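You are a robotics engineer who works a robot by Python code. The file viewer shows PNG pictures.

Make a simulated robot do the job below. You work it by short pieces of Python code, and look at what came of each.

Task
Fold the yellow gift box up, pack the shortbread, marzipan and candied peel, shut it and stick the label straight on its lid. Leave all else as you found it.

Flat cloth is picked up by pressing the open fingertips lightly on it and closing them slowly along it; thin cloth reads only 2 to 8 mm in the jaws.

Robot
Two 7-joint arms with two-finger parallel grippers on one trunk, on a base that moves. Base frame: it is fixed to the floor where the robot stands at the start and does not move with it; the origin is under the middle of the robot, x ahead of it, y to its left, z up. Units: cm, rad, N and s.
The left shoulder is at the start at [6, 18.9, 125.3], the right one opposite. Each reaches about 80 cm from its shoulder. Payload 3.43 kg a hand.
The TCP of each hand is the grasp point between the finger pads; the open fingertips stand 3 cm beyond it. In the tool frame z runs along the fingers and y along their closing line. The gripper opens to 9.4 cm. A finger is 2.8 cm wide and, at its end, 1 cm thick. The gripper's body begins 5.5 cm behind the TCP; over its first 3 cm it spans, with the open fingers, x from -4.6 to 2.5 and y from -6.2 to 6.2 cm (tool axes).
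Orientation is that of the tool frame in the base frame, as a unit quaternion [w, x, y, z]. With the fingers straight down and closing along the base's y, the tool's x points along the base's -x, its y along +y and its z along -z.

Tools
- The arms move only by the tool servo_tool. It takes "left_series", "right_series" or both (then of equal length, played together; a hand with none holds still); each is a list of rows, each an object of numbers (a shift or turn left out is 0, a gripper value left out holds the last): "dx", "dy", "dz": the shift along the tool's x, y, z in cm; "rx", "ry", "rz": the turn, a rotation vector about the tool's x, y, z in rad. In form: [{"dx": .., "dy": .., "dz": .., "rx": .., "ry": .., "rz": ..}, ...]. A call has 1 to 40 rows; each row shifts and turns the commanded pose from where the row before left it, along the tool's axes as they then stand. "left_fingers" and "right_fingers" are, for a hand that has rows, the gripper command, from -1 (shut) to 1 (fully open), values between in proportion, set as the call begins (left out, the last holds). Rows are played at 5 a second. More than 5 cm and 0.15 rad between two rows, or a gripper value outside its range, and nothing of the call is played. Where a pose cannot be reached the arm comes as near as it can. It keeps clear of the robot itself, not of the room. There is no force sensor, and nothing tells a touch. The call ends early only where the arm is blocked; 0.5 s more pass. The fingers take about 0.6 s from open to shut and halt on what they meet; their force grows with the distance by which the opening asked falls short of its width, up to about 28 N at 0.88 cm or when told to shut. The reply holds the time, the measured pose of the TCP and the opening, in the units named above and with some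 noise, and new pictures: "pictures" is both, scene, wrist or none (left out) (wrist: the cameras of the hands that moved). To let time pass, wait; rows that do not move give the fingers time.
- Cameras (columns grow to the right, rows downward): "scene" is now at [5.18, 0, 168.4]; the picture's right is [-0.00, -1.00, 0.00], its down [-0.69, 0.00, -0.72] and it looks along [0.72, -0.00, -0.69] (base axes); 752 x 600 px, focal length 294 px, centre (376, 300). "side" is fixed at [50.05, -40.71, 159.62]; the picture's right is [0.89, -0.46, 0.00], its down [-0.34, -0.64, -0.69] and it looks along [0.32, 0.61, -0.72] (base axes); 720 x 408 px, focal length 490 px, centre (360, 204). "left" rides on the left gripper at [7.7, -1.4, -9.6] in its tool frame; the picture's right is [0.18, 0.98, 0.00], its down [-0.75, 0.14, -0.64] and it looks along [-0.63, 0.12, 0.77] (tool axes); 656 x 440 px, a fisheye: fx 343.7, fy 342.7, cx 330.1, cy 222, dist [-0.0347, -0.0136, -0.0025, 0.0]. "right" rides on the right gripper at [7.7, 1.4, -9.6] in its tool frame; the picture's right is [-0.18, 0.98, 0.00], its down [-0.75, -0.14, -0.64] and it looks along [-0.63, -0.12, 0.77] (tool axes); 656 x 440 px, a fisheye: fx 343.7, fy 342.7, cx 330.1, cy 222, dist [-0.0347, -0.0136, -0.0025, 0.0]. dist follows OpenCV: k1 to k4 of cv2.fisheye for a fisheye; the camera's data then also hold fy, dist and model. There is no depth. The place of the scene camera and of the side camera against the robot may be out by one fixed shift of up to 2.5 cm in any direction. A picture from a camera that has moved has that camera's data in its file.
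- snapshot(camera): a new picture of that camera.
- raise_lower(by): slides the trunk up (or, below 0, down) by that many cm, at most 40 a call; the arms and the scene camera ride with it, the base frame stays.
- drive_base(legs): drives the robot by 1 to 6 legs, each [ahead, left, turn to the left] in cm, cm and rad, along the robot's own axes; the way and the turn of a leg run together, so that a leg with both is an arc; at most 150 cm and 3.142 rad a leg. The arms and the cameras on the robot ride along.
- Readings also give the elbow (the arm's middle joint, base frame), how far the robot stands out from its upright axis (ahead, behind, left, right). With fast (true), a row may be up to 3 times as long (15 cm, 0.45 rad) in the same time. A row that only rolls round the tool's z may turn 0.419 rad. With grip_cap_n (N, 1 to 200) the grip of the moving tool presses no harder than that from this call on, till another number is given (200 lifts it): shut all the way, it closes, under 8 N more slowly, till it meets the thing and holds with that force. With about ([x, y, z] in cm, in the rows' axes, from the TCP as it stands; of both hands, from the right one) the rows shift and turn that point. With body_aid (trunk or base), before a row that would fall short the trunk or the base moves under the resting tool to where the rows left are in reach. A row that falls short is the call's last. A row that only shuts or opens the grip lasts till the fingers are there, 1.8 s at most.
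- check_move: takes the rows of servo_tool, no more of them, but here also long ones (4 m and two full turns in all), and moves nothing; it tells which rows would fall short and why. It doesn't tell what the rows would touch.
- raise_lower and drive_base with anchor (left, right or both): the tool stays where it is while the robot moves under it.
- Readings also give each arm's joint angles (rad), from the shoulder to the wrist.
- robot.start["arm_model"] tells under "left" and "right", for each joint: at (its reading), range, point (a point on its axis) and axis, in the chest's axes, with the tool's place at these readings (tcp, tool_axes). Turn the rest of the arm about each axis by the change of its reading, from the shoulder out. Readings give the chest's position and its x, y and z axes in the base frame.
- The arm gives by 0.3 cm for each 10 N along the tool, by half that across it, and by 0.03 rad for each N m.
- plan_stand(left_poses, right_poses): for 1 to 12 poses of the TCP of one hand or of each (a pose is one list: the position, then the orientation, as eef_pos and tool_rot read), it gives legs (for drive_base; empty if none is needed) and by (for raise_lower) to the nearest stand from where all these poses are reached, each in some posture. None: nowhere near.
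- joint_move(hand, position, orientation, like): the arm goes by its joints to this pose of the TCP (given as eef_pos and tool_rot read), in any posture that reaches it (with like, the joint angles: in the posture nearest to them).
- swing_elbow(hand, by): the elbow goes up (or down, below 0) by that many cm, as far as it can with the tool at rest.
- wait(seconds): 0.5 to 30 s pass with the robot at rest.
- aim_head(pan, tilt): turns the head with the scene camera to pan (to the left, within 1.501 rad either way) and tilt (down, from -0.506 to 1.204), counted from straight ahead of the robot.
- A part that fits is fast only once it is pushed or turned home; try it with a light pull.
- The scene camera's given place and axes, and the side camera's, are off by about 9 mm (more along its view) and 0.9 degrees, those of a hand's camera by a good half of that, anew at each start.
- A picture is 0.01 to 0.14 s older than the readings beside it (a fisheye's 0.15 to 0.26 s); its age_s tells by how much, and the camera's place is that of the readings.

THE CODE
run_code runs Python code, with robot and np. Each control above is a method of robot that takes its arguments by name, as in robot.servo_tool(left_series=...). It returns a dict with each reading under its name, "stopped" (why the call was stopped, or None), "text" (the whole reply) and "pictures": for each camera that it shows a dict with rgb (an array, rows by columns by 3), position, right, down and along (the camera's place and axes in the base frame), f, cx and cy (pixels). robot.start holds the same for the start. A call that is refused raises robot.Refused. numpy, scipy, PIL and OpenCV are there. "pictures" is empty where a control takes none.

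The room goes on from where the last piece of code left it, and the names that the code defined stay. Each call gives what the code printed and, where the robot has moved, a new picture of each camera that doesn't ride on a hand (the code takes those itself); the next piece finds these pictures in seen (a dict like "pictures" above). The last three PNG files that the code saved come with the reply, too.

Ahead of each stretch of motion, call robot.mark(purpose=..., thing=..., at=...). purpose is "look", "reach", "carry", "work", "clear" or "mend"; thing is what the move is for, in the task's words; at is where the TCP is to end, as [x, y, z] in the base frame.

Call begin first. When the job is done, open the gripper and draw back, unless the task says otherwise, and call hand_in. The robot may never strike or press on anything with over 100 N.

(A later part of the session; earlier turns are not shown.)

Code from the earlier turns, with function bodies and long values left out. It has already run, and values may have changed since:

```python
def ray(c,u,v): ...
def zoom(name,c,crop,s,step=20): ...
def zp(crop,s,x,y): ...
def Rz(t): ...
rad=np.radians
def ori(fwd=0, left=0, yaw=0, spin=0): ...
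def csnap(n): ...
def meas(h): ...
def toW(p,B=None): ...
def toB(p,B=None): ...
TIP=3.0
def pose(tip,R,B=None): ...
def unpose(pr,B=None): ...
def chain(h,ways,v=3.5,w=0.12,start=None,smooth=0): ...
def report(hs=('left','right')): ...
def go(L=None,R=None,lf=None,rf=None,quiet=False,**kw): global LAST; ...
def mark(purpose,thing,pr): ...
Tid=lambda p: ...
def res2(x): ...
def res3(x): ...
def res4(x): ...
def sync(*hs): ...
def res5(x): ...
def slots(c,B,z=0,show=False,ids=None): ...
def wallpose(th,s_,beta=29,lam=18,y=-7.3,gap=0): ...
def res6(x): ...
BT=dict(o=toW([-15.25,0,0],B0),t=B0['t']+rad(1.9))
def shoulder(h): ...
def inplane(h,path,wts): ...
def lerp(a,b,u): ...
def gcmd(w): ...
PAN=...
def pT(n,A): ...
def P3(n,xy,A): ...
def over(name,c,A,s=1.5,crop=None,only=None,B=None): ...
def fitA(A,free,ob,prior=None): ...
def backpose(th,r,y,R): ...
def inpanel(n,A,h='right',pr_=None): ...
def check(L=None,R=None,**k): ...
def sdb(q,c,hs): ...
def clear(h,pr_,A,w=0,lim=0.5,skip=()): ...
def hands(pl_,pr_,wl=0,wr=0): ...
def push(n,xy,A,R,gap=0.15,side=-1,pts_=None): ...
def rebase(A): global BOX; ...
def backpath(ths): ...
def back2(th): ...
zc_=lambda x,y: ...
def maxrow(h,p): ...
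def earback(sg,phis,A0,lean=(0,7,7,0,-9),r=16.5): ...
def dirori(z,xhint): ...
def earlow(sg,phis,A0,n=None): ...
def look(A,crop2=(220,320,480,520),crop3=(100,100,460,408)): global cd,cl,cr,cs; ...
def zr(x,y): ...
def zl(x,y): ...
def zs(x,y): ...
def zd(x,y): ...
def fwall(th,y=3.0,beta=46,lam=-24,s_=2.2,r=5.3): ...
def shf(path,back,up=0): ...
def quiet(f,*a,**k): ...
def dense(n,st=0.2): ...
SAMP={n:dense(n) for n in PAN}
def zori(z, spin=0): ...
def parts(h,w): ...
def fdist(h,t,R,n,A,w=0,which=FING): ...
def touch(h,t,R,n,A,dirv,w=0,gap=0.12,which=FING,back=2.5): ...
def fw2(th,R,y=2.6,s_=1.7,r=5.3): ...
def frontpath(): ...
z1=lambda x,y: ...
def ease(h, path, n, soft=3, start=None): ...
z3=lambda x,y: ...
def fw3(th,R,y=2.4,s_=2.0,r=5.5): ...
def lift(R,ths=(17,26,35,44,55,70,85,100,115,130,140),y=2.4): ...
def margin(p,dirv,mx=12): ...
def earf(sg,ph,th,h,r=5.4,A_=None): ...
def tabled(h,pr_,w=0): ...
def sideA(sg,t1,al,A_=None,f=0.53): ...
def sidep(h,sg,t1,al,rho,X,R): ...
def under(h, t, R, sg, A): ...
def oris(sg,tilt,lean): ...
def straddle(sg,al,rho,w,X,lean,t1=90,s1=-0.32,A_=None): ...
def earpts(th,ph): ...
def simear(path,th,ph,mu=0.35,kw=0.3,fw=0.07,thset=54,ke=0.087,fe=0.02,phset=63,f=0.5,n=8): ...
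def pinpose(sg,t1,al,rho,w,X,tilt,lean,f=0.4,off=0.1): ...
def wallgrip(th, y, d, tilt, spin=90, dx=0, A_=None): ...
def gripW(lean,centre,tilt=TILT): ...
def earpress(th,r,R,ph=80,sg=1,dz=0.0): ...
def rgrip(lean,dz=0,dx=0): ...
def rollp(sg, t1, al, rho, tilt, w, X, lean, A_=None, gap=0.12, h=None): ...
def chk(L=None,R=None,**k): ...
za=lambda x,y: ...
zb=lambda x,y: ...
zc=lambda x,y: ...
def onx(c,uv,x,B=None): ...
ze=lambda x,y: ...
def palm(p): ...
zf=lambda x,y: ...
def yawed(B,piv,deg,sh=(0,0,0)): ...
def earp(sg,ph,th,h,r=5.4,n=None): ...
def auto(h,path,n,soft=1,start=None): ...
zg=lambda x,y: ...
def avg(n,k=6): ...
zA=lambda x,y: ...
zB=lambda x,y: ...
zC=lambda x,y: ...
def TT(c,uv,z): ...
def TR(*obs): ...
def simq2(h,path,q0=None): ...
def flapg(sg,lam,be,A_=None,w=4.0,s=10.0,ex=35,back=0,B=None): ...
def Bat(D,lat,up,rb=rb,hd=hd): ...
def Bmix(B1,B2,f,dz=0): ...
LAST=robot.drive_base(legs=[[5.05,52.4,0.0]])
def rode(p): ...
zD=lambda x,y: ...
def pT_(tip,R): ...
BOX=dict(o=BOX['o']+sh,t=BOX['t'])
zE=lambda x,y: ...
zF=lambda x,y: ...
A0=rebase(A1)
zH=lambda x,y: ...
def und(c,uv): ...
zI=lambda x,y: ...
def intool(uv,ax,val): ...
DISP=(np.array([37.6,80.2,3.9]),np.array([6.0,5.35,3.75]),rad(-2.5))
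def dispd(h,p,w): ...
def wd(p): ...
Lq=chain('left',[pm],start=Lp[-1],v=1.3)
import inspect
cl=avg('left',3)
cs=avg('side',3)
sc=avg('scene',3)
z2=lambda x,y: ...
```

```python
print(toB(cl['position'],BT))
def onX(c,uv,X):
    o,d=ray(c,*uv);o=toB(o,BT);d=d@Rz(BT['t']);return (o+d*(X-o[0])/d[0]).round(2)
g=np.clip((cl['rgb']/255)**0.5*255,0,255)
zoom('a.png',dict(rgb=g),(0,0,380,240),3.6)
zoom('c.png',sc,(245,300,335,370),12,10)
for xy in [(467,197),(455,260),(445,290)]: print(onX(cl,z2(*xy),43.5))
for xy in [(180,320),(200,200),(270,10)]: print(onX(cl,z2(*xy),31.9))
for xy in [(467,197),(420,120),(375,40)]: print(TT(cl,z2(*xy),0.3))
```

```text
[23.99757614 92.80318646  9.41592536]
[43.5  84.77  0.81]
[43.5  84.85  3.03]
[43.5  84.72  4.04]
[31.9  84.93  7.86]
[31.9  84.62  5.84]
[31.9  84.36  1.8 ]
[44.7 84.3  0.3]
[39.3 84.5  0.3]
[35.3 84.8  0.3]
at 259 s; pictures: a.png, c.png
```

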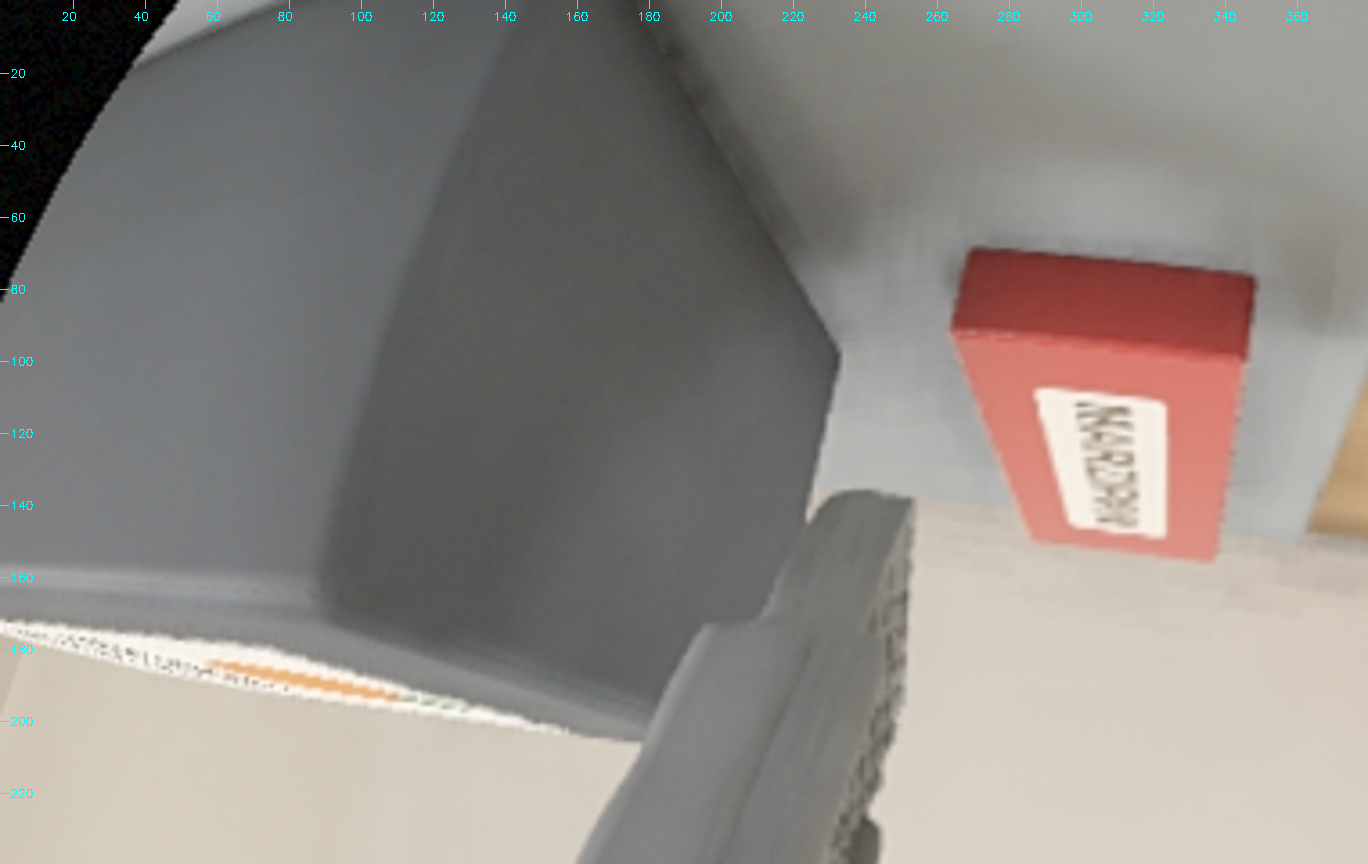

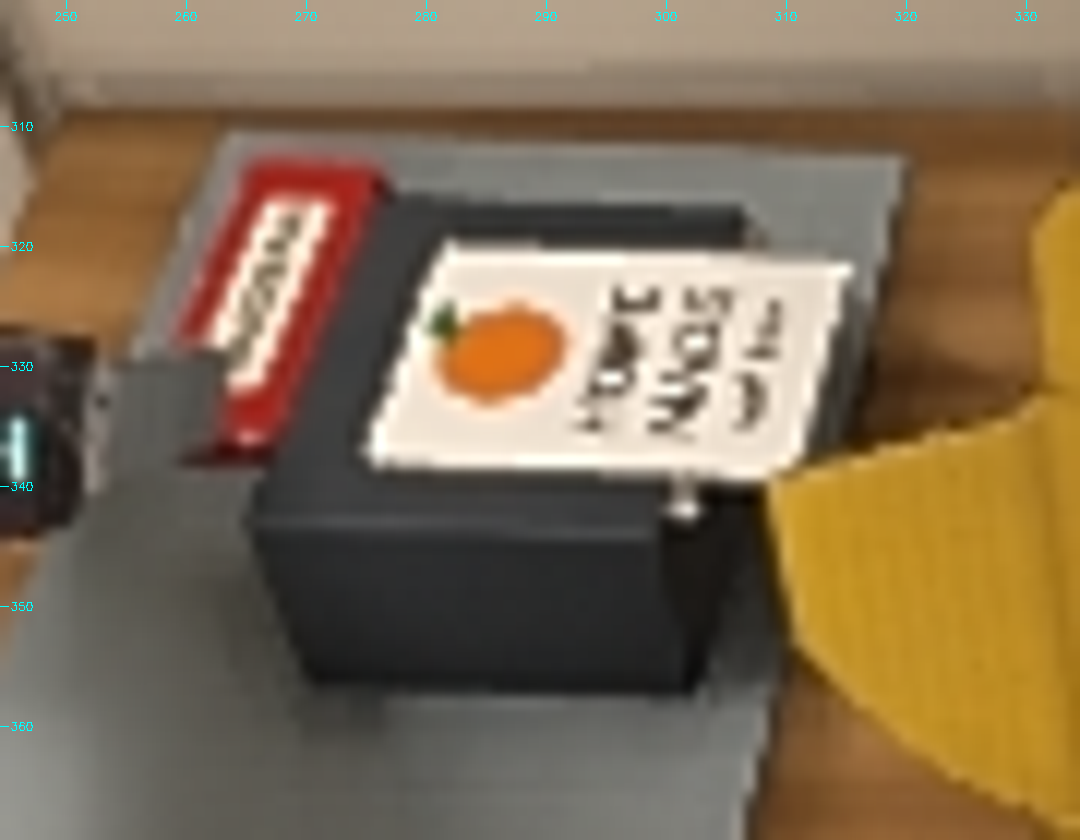

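```python
DISP=(np.array([37.8,79.45,3.9]),np.array([6.,5.3,3.75]),rad(-2.5))
Rm2=Rz(rad(-8))@oris(1,0,46)
pm=pT_((42.95,90.1,1.25),Rm2)
Lq=chain('left',[(*pm,6)])
for p in Lq: print(unpose(p,BT)[0].round(2),dispd('left',p,6.2),wd(p))
chk(L=Lq)
print(parts('left',6.2))
```

```text
[38.49 91.6   5.46] [('mid-', 2.3), ('tip-', 2.7), ('root-', 2.9)] 54.7
[39.38 91.3   4.62] [('mid-', 2.0), ('root-', 2.2), ('tip-', 2.4)] 55.6
[40.28 91.    3.77] [('mid-', 1.7), ('root-', 1.8), ('body', 1.9)] 56.5
[41.17 90.7   2.93] [('mid-', 1.4), ('root-', 1.4), ('body', 1.5)] 57.4
[42.06 90.4   2.09] [('root-', 1.1), ('body', 1.1), ('mid-', 1.2)] 58.3
[42.95 90.1   1.25] [('root-', 0.8), ('body', 0.8), ('mid-', 0.9)] 59.3
every row is in reach
{'tip+': (array([0. , 3.6, 1.8]), array([1.32, 0.5 , 1.1 ])), 'mid+': (array([ 0.   ,  3.925, -1.65 ]), array([1.4  , 0.825, 2.35 ])), 'root+': (array([ 0.  ,  4.15, -4.75]), array([1.6 , 1.05, 0.75])), 'tip-': (array([ 0. , -3.6,  1.8]), array([1.32, 0.5 , 1.1 ])), 'mid-': (array([ 0.   , -3.925, -1.65 ]), array([1.4  , 0.825, 2.35 ])), 'root-': (array([ 0.  , -4.15, -4.75]), array([1.6 , 1.05, 0.75])), 'body': (array([ 0,  0, -7]), array([2.55, 5.4 , 1.5 ])), 'house': (array([ 0. ,  0. , -9.7]), array([2.7, 5.2, 1.3])), 'wrist': (array([  0. ,   0. , -17.5]), array([3.9, 3.9, 6.5])), 'cam': (array([  8.3,  -1.4, -10.5]), array([2.2, 2.1, 2.2])), 'brk': (array([  6. ,  -0.7, -13.5]), array([2.5, 1. , 1.5])), 'blk': (array([-3.5 ,  0.  , -7.65]), array([1.1, 2.3, 1.9]))}
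at 259 s; pictures: scene, side
```

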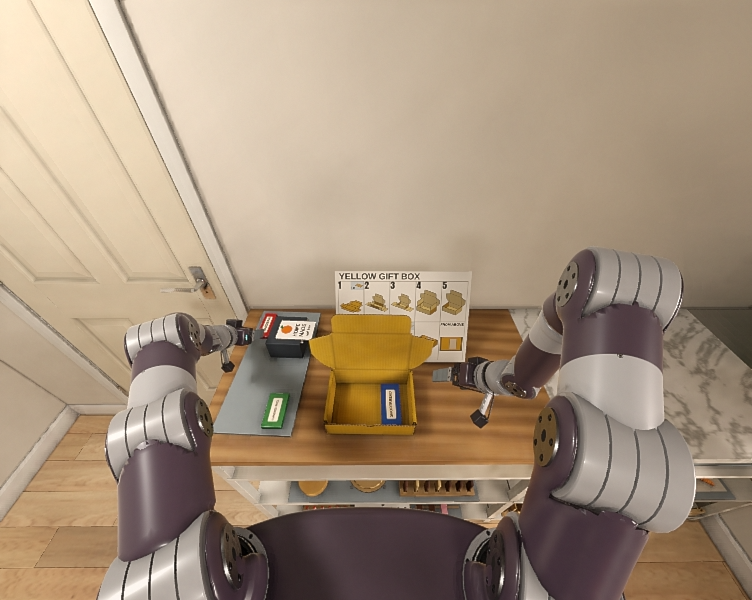

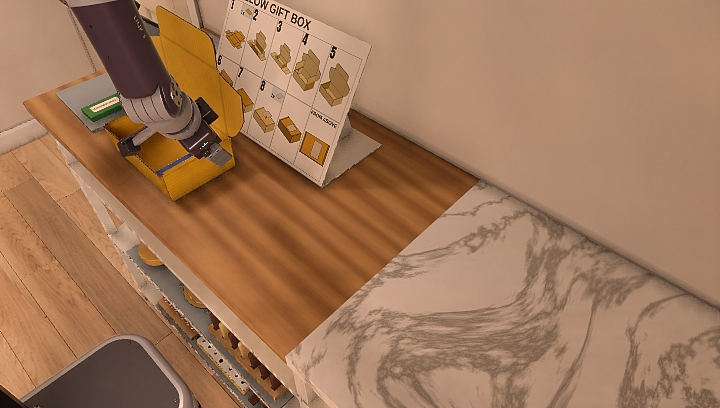

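```python
Lq=chain('left',[(*pT_((40.6,90.5,4.2),Rm2),2),(*pm,3)],smooth=1)
print([dispd('left',p,6.2)[0] for p in Lq])
mark('reach','marzipan',pm)
go(L=Lq)
print(unpose(meas('left'),BT)[0])
cl=avg('left',2);sc=avg('scene',2)
zoom('a.png',cl,(0,0,656,440),2);zoom('c.png',sc,(225,290,335,380),10,10)
```

```text
[('mid-', 1.9), ('mid-', 1.3), ('mid-', 1.1), ('root-', 0.9), ('root-', 0.8)]
left tip [28.11 37.87  1.76] err [0.03 0.12 0.51] rot [ 0.1 -0.4  0.1] open 6.19 q [ 0.4   1.87 -0.23  0.56 -2.05 -0.42  1.71]
right tip [ -0.53 -20.02  15.04] err [-0.06  0.04  0.04] rot [-0.3  0.2 -0.1] open 7.36 q [ 0.33  0.57  0.33  2.12 -1.17 -0.57  0.98]
[42.98128435 90.21575827  1.76462224]
at 260 s; pictures: scene, side, a.png, c.png
```

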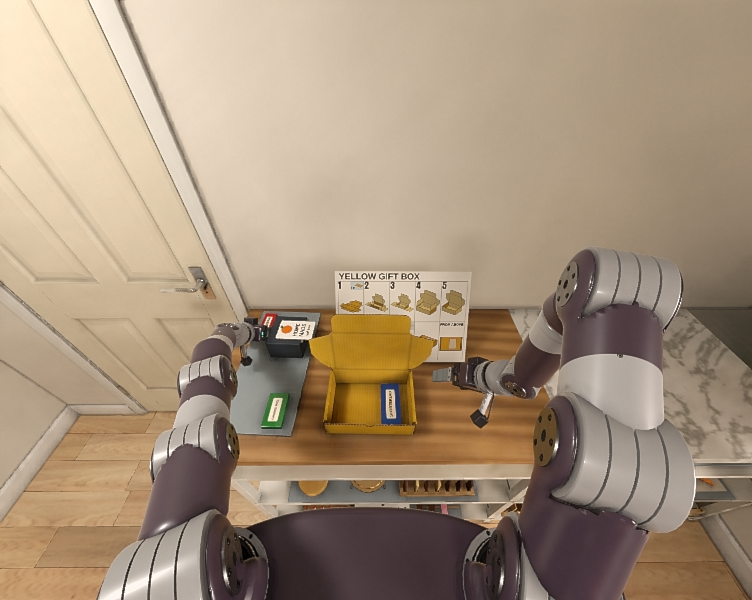

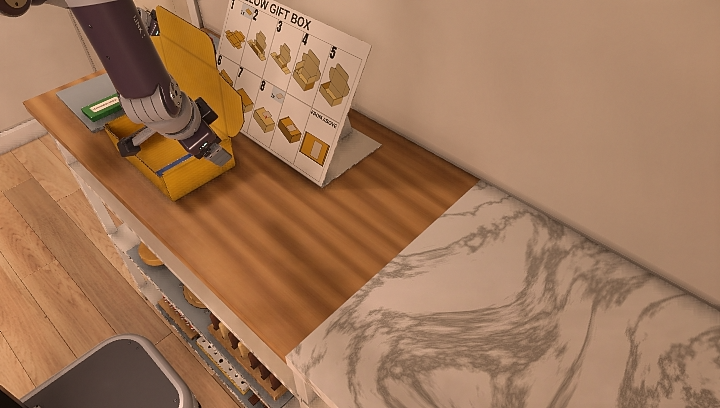

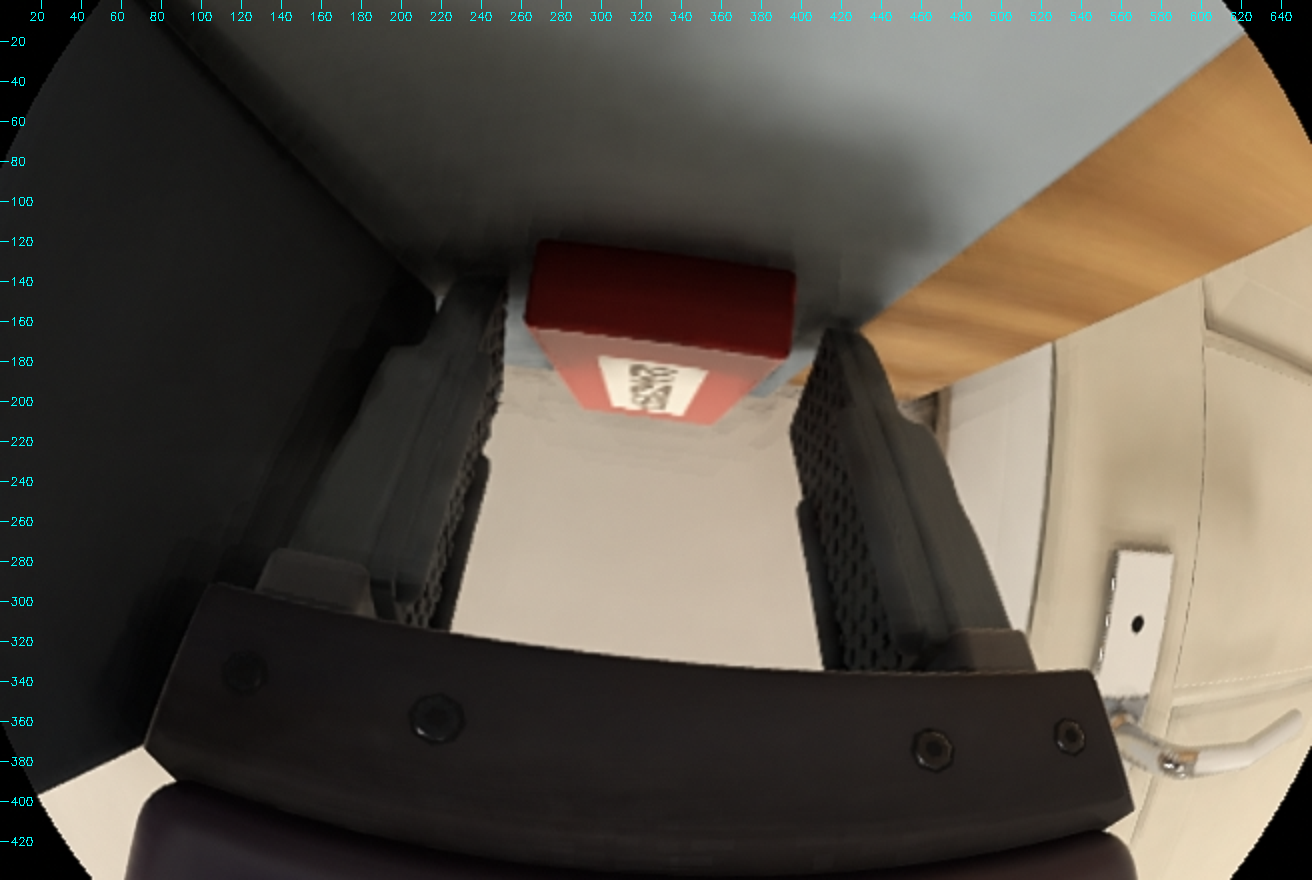

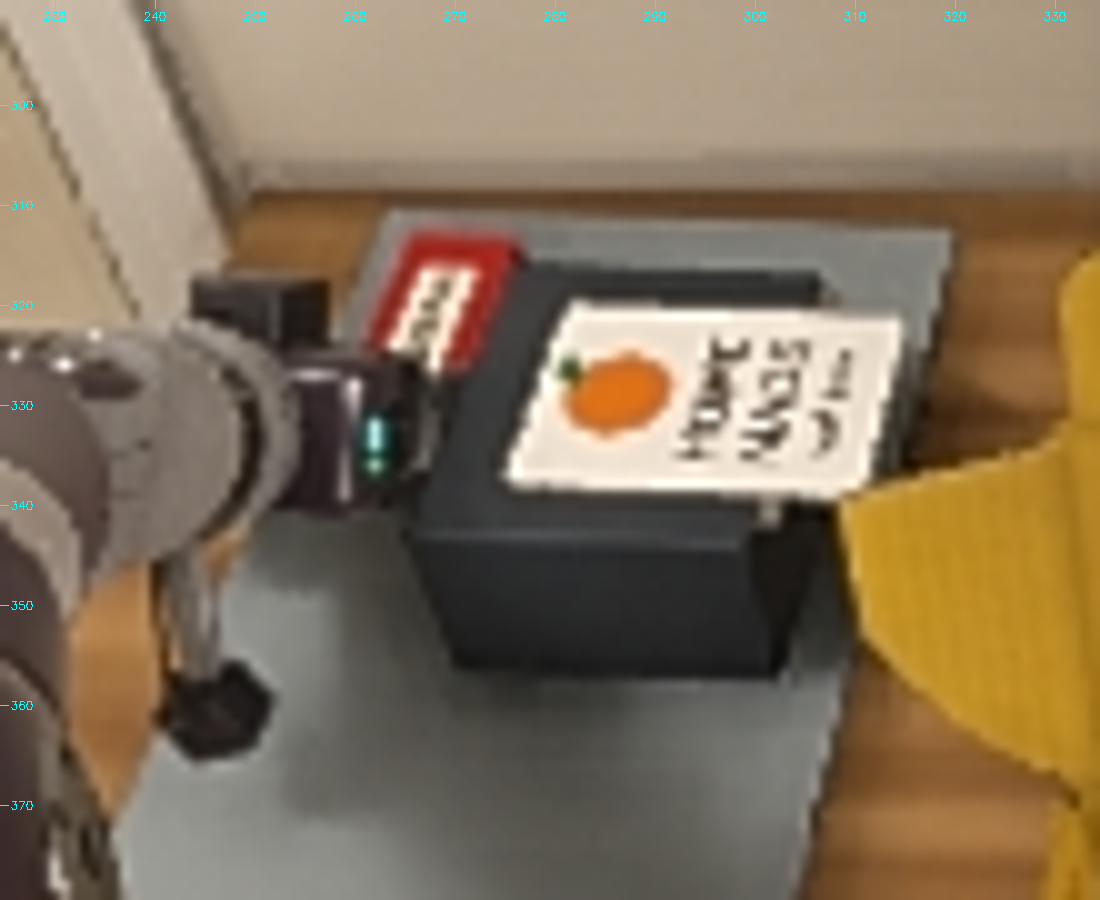

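```python
o0=np.array([23.99757614,92.80318646,9.41592536])
def tri2(o0,p0,c,uv):
    o,d=ray(c,*uv);o=toB(o,BT);d=d@Rz(BT['t']);d0=np.array(p0)-o0;d0/=np.linalg.norm(d0)
    A_=np.zeros((3,3));b=np.zeros(3)
    for oo,dd in ((o0,d0),(o,d)):
        M=np.eye(3)-np.outer(dd,dd);A_+=M;b+=M@oo
    return np.linalg.solve(A_,b).round(2)
print(toB(cl['position'],BT))
for nm,p0,xy in [('nearR top',(39.9,87.8,1.9),(526,322)),('nearL top',(40,92.2,1.9),(790,358)),('farR top',(51.5,87.2,1.9),(586,408)),('farL top',(51.4,91.6,1.9),(712,423)),('nearR bot',(40.3,87.7,.3),(540,239)),('nearL bot',(40.5,92.1,.3),(795,272))]:
    print(nm,tri2(o0,p0,cl,z2(*xy)),TT(cl,z2(*xy),p0[2]))
print(LAST['text'])
```

```text
[29.53179336 90.83037951  4.5599173 ]
nearR top [38.53 88.39  2.52] [41.1 87.9  1.9]
nearL top [38.77 92.23  2.49] [41.5 92.6  1.9]
farR top [49.14 87.86  2.48] [53.9 87.4  1.9]
farL top [49.67 91.7   2.36] [53.7 91.9  1.9]
nearR bot [38.37 88.44  1.35] [41.1 87.9  0.3]
nearL bot [38.81 92.18  1.23] [41.4 92.6  0.3]
clock: 260.3
left_eef_pos: [64.0, 94.46, 91.99]
left_tool_rot: [0.391, -0.093, 0.915, 0.041]
left_opening: 6.19
left_joint angles: [0.398, 1.866, -0.229, 0.562, -2.049, -0.421, 1.707]
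left_elbow: [31.55, 75.36, 119.48]
right_eef_pos: [56.85, 29.43, 105.76]
right_tool_rot: [0.19, -0.105, 0.946, 0.242]
right_opening: 7.36
right_joint angles: [0.332, 0.572, 0.326, 2.124, -1.173, -0.572, 0.981]
right_elbow: [43.7, 19.1, 149.3]
left joints allow a turn about the tool's z of: [1.222, -1.222]
trunk travel left (down, up): [-85.6, 13.4]
robot x, y, heading: [8.98, 35.06, 0.328]
stands out: [74.9, 26.2, 44.8, 34.6]
chest position: [9.14, 35.24, 128.44]
chest axes: [[0.946, 0.3241, -0.0013], [-0.3241, 0.946, 0.0001], [0.0012, 0.0003, 1.0]]
head pan, tilt: [-0.002, 0.764]
at 260 s; pictures: none, as the robot has not moved
```

```python
mark('reach','marzipan',pm)
pm1=pT_((42.95,90.1,1.35),Rm2)
go(L=[pm1]*4,lf=-1,grip_cap_n=12)
cl=avg('left',2)
zoom('a.png',cl,(0,0,656,440),2)
```

```text
left tip [28.2  37.82  1.74] err [0.11 0.07 0.39] rot [-0.  -0.5  0.2] open 4.14 q [ 0.4   1.88 -0.23  0.54 -2.08 -0.43  1.74]
right tip [ -0.28 -19.82  14.98] err [ 0.18  0.23 -0.02] rot [-0.2  0.2 -0.1] open 7.36 q [ 0.33  0.57  0.33  2.12 -1.17 -0.57  0.98]
at 263 s; pictures: scene, side, a.png
```

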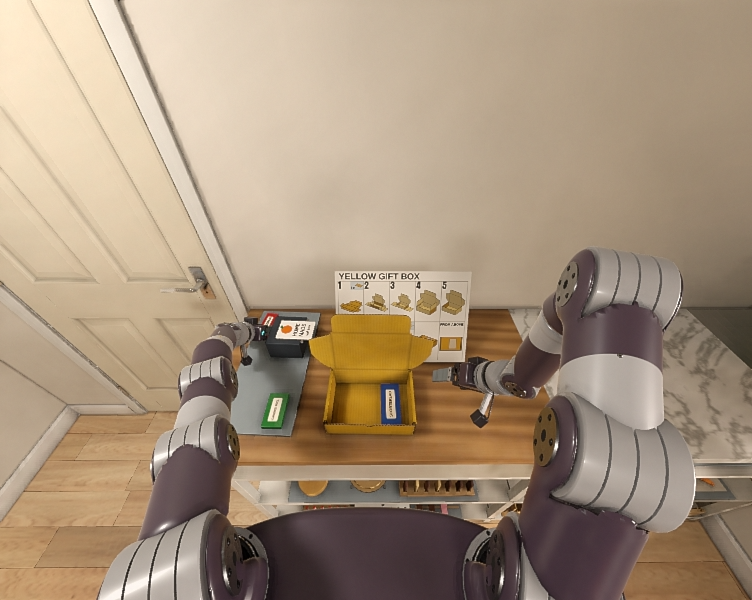

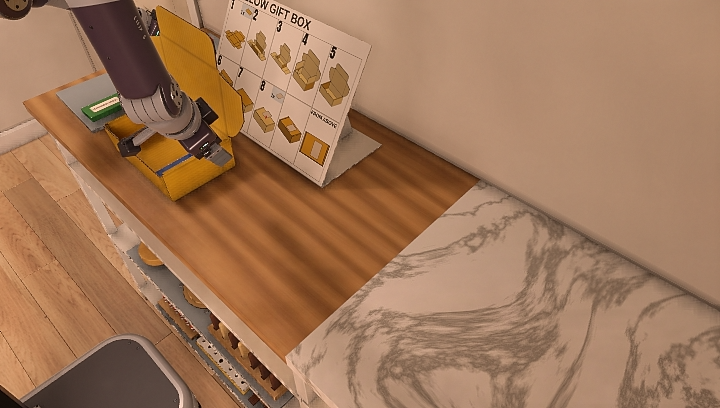

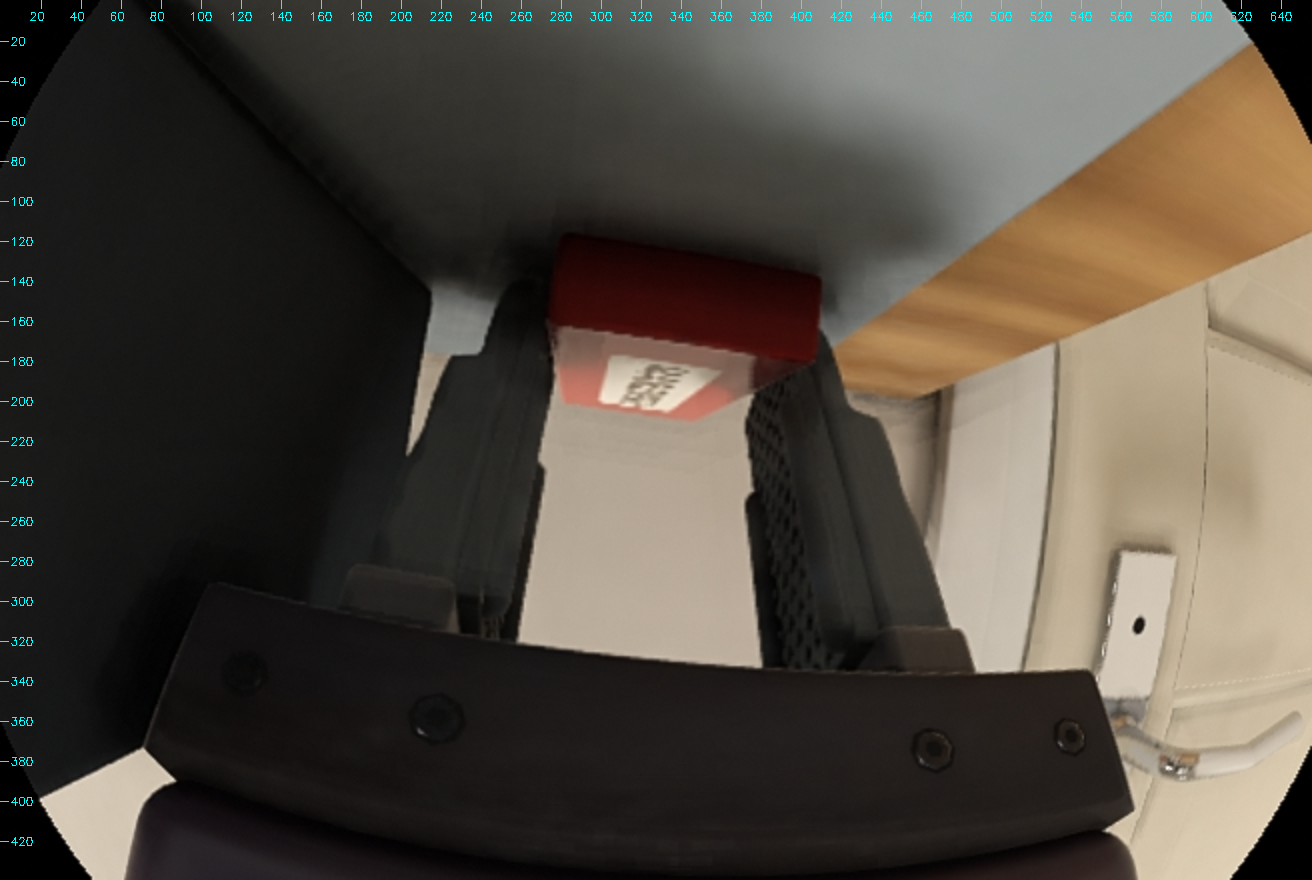

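```python
R32=ori(32,0,0)
def packpts(pg,box):
    # box: lo,hi in BT at the grasp pose (measured) -> tool frame
    G=np.array([[a,b,c] for a in np.linspace(0,1,7) for b in (0,.5,1) for c in (0,1)])
    return G
mg=meas('left');tg,Rg=unpose(mg,BT)
loc=np.array([[a,b,c] for a in np.linspace(-3.4,7.2,8) for b in (-2.05,0,2.05) for c in (-1.3,0.4)])
RED=(toW(tg+loc@Rz(rad(-8)).T,BT)-mg[0])@mg[1]
def loadclear(p,PT,A=None):
    W=PT@p[1].T+p[0];q=toB(W);A=A or A0;best=[]
    for n in PAN:
        S=P3(n,SAMP[n],A);best.append((round(float(np.min(np.linalg.norm(S[:,None]-q[None],axis=2))),1),n))
    qq=(toB(W,BT)-DISP[0])@Rz(DISP[2]);best.append((round(float(sdb(qq,np.zeros(3),DISP[1]).min()),1),'disp'))
    return min(best),round(float(q[:,2].min()),1)
ways=[pT_((41.5,90.7,3.6),Rm2),pT_((35,92,9),Rz(rad(-6))@oris(1,0,44)),pT_((20,86,14),ori(38,0,0)),pose((-2,13,14.5),ori(34,0,0)),pose((-0.8,1.5,12),R32),pose((-0.3,0.4,5.5),R32)]
Lp=chain('left',ways,v=3.0,smooth=2)
Lp=auto('left',Lp,22)
for p in Lp: print(unpose(p)[0].round(1),loadclear(p,RED),dispd('left',p,4.2)[0],clear('left',p,A0,4.2,1.0))
Q,err,dq=simq2('left',Lp);print(np.round(Q[::3],2),np.max(err),np.max(dq))
chk(L=Lp)
pe=pose((-0.1,-0.5,0.95),R32);print(clear('left',pe,A0,4.7,1.0),toB(RED@pe[1].T+pe[0]).min(0),toB(RED@pe[1].T+pe[0]).max(0))
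```

```text
[27.1 38.1  2.5] ((3.5, 'disp'), 1.2) ('body', 1.1) []
[25.  38.6  4.8] ((3.9, 'disp'), 3.4) ('body', 2.2) []
[22.6 39.   6.9] ((4.0, 'disp'), 5.3) ('mid-', 3.1) []
[20.  39.   8.6] ((4.1, 'disp'), 7.0) ('mid-', 3.4) []
[17.2 38.3  9.9] ((3.4, 'disp'), 8.2) ('tip-', 3.3) []
[14.4 37.2 10.9] ((2.7, 'disp'), 9.0) ('tip-', 4.8) []
[11.6 36.1 11.8] ((2.5, 'disp'), 9.8) ('tip-', 7.0) []
[ 8.9 34.9 12.8] ((3.3, 'disp'), 10.6) ('tip-', 9.5) []
[ 6.3 33.3 13.6] ((5.3, 'disp'), 11.3) ('tip-', 12.0) []
[ 4.4 30.8 14. ] ((7.0, 'disp'), 11.6) ('tip-', 13.7) []
[ 3.2 27.9 14.1] ((7.9, 'disp'), 11.7) ('tip-', 14.7) []
[ 2.2 24.9 14.2] ((6.1, 'flapL'), 11.7) ('tip-', 15.5) []
[ 1.1 22.  14.3] ((3.2, 'flapL'), 11.7) ('tip+', 16.6) []
[ 0.1 19.  14.4] ((1.6, 'flapL'), 11.7) ('tip+', 17.5) []
[-0.9 16.  14.4] ((2.6, 'flapL'), 11.6) ('tip+', 18.6) []
[-1.5 12.9 14.2] ((3.2, 'flapL'), 11.4) ('tip+', 19.8) []
[-1.6  9.8 13.8] ((3.2, 'flapL'), 10.9) ('tip+', 20.8) []
[-1.3  6.7 13.1] ((2.9, 'lid'), 10.2) ('tip+', 21.9) []
[-1.   3.8 12.1] ((2.4, 'lid'), 9.1) ('tip+', 23.2) []
[-0.7  1.5 10.1] ((1.9, 'lid'), 7.0) ('tip+', 24.1) []
[-0.4  0.7  7.1] ((1.3, 'back'), 4.0) ('tip+', 24.4) []
[-0.3  0.4  5.5] ((1.1, 'back'), 2.4) ('tip+', 24.5) []
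[[ 0.41  1.71 -0.13  0.72 -1.87 -0.39  1.5 ]
 [ 0.47  1.1   0.33  1.12 -1.35 -0.39  0.91]
 [ 0.47  0.64  0.71  1.38 -0.98 -0.39  0.55]
 [ 0.39  0.26  0.97  1.6  -0.65 -0.38  0.31]
 [ 0.12  0.05  1.14  1.7  -0.18 -0.37  0.08]
 [-0.23  0.04  1.09  1.81  0.34 -0.4  -0.12]
 [-0.53  0.3   0.9   1.73  0.78 -0.4  -0.28]
 [-0.6   0.56  0.92  1.51  0.8  -0.43 -0.22]] 0.0 0.29
every row is in reach
['tip+/base 0.5', 'tip-/base 0.5'] [-3.72355915 -2.57593954 -2.10949134] [6.97844814 1.56212349 2.18917511]
at 263 s; pictures: scene, side
```

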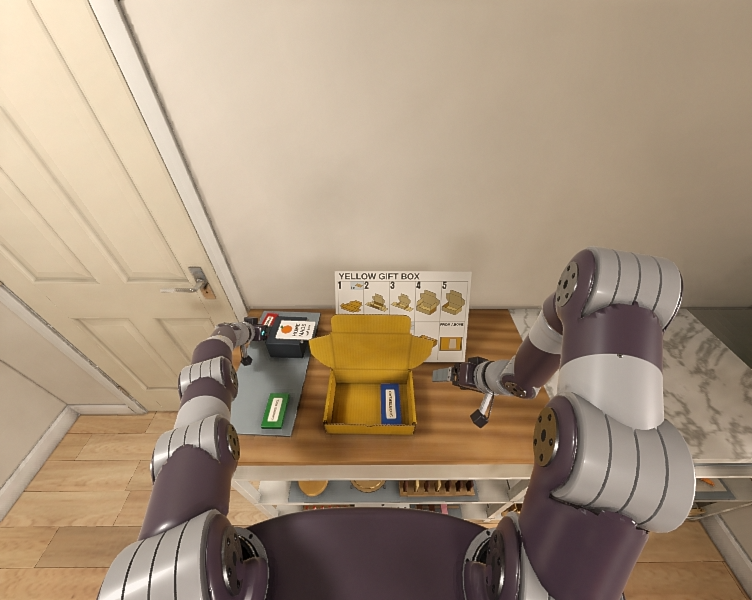

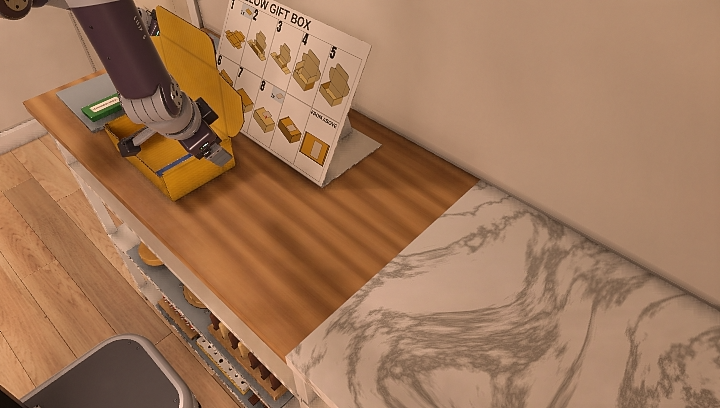

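```python
ways=[pT_((41.7,90.6,3.8),Rm2),pT_((33,92.5,10.5),Rz(rad(-6))@oris(1,0,44)),pT_((17,85,15),ori(38,0,0)),pose((-3,13,15),ori(34,0,0)),pose((-1.5,1.2,12.5),R32),pose((-0.7,0.4,6.5),R32)]
Lp=auto('left',chain('left',ways,v=3.0,smooth=2),23)
print(min(loadclear(p,RED)[0] for p in Lp[:-3]),[clear('left',p,A0,4.2,1.0) for p in Lp if clear('left',p,A0,4.2,1.0)])
r=chk(L=Lp)
mark('carry','marzipan',pose((-0.1,-0.5,0.95),R32))
go(L=Lp)
cl=avg('left',2);sc=avg('scene',2);sd=avg('side',2)
over('a.png',cl,A0,2);over('c.png',sc,A0,6,(290,310,470,450));zoom('b.png',sd,(60,0,300,220),4)
```

```text
(3.2, 'flapL') []
every row is in reach
left tip [-0.73  0.49  6.58] err [-0.03  0.09  0.08] rot [ 0.3 -0.2  0.2] open 4.14 q [-0.62  0.87  0.3   1.96  0.64 -0.56 -0.02]
right tip [ -0.46 -20.02  14.94] err [ 0.    0.04 -0.06] rot [-0.2  0.2 -0. ] open 7.36 q [ 0.33  0.55  0.39  2.08 -1.18 -0.57  0.99]
at 268 s; pictures: scene, side, a.png, c.png, b.png
```

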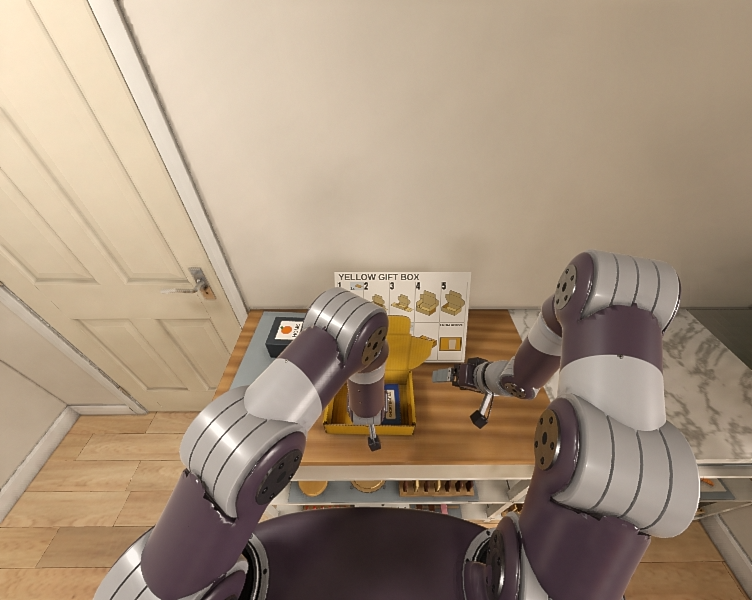

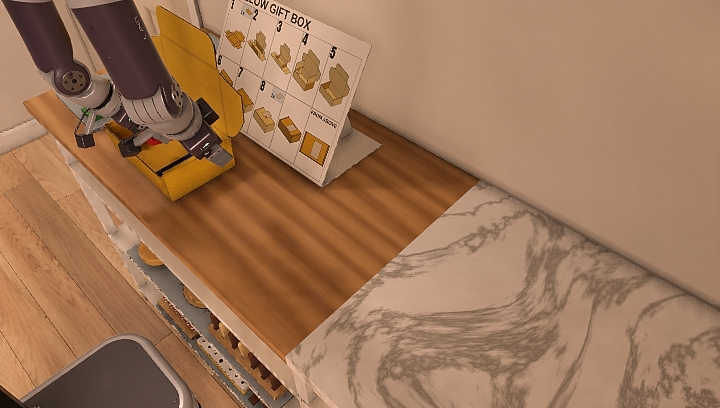

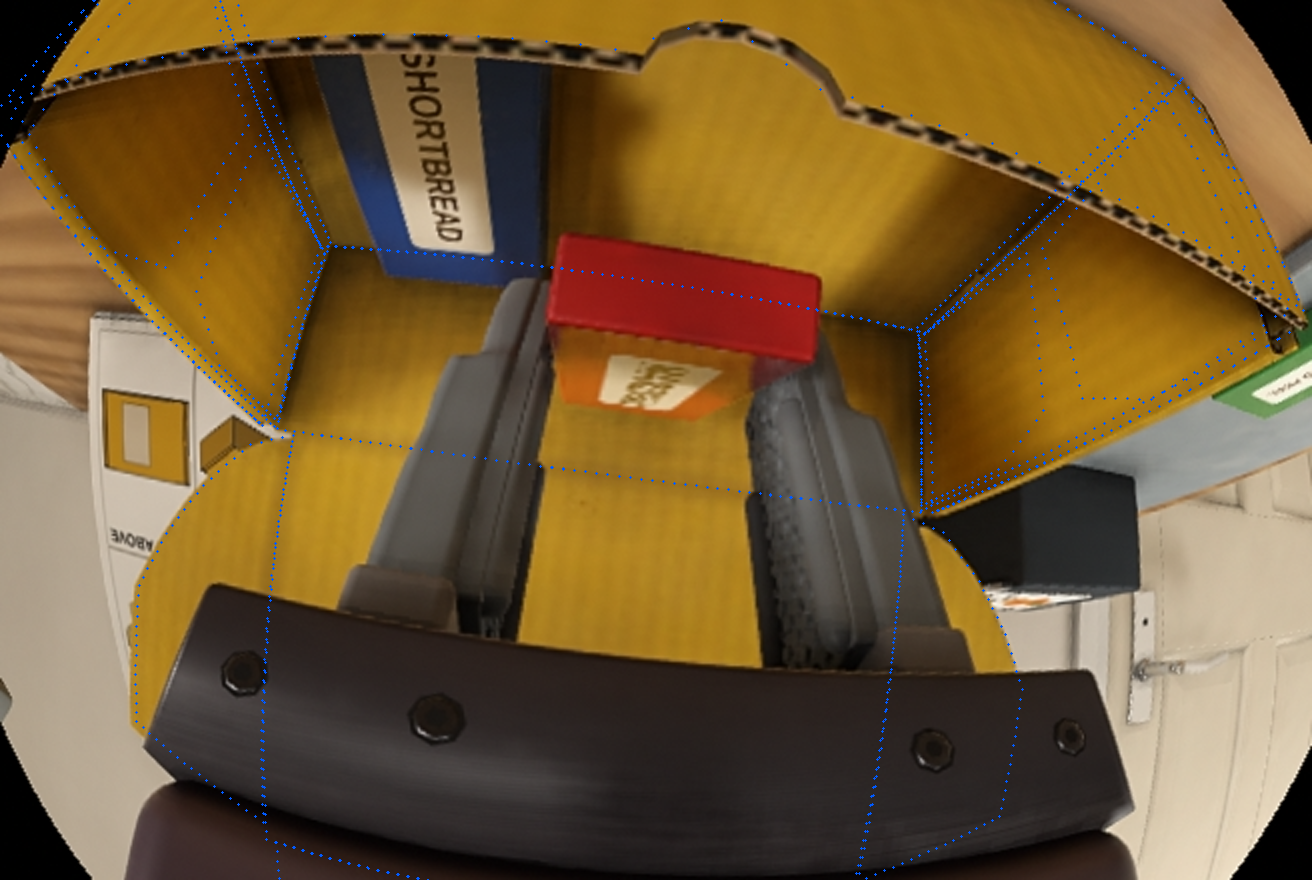

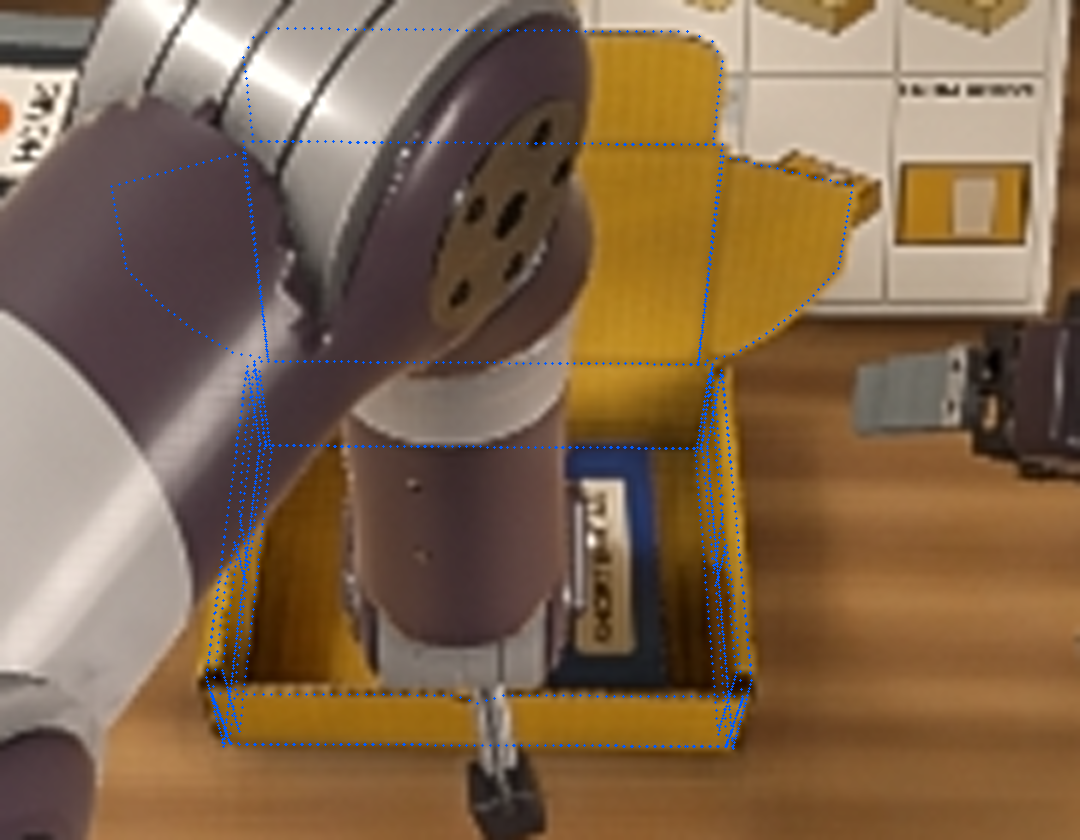

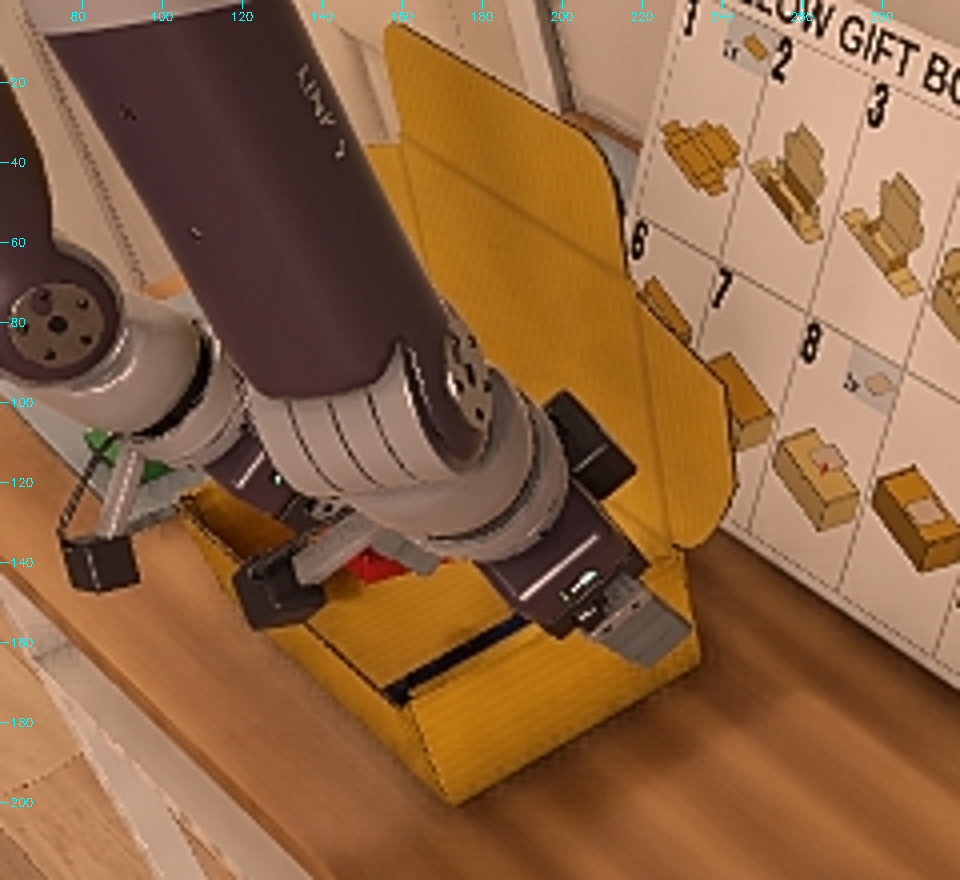

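```python
def bywidth(c,uv1,uv2,w):
    m=meas('left');o,d1=ray(c,*uv1);_,d2=ray(c,*uv2)
    o=(o-m[0])@m[1];d1=d1@m[1];d2=d2@m[1]
    # both points share tool x,z approx; y differs by w
    a=d1/np.hypot(d1[0],d1[2]);b=d2/np.hypot(d2[0],d2[2]);t=w/abs(b[1]-a[1])
    p1=o+a*t;p2=o+b*t
    return p1.round(2),p2.round(2),toB(m[0]+m[1]@((p1+p2)/2)).round(2)
for nm,a,b in [('near top',(548,317),(812,363)),('near bot',(561,233),(821,277)),('far top',(567,403),(693,419))]:
    print(nm,bywidth(cl,z2(*a),z2(*b),4.05))
def TB(c,uv,z):
    o,d=ray(c,*uv);return toB(o+d*(88.46+z-o[2])/d[2]).round(2)
for xy in [(548,70),(541,262),(318,60),(385,275)]: print(TB(cl,z2(*xy),1.5))
```

```text
near top (array([ 2.1 , -2.02,  0.11]), array([2.04, 2.03, 0.07]), array([-4.03,  0.47,  7.95]))
near bot (array([ 3.13, -2.04,  0.91]), array([3.13, 2.01, 0.91]), array([-4.49,  0.46,  6.69]))
far top (array([-5.95, -1.93,  8.7 ]), array([-5.91,  2.12,  8.73]), array([7.33, 0.62, 4.91]))
[-3.17 -2.71  1.5 ]
[ 4.69 -2.78  1.5 ]
[-3.28 -8.06  1.5 ]
[ 6.52 -8.2   1.5 ]
at 268 s; pictures: none, as the robot has not moved
```

```python
pe=pose((-0.7,-0.7,0.95),R32)
ways=[(*pose((-0.7,0.8,4.0),R32),2),(*pose((-0.7,0.8,1.35),R32),3),(*pose((-0.7,0.2,1.1),R32),1),(*pe,2)]
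Lp=chain('left',ways)
print([clear('left',p,A0,4.7,1.0) for p in Lp[-3:]])
mark('carry','marzipan',pe)
go(L=Lp)
cl=avg('left',2)
over('a.png',cl,A0,2)
```

```text
[['tip+/base 0.6', 'tip-/base 0.6', 'body/front 0.9'], ['tip+/base 0.6', 'tip-/base 0.6', 'body/front 0.9'], ['tip+/base 0.5', 'tip-/base 0.5', 'body/front 0.8']]
left tip [-0.68 -0.49  1.04] err [0.02 0.21 0.09] rot [ 0.4 -0.5  0.3] open 4.14 q [-0.64  1.03  0.33  1.82  0.63 -0.59  0.02]
right tip [ -0.49 -20.02  14.95] err [-0.02  0.04 -0.05] rot [-0.2  0.2 -0. ] open 7.36 q [ 0.33  0.53  0.39  2.09 -1.2  -0.56  1.02]
at 270 s; pictures: scene, side, a.png
```

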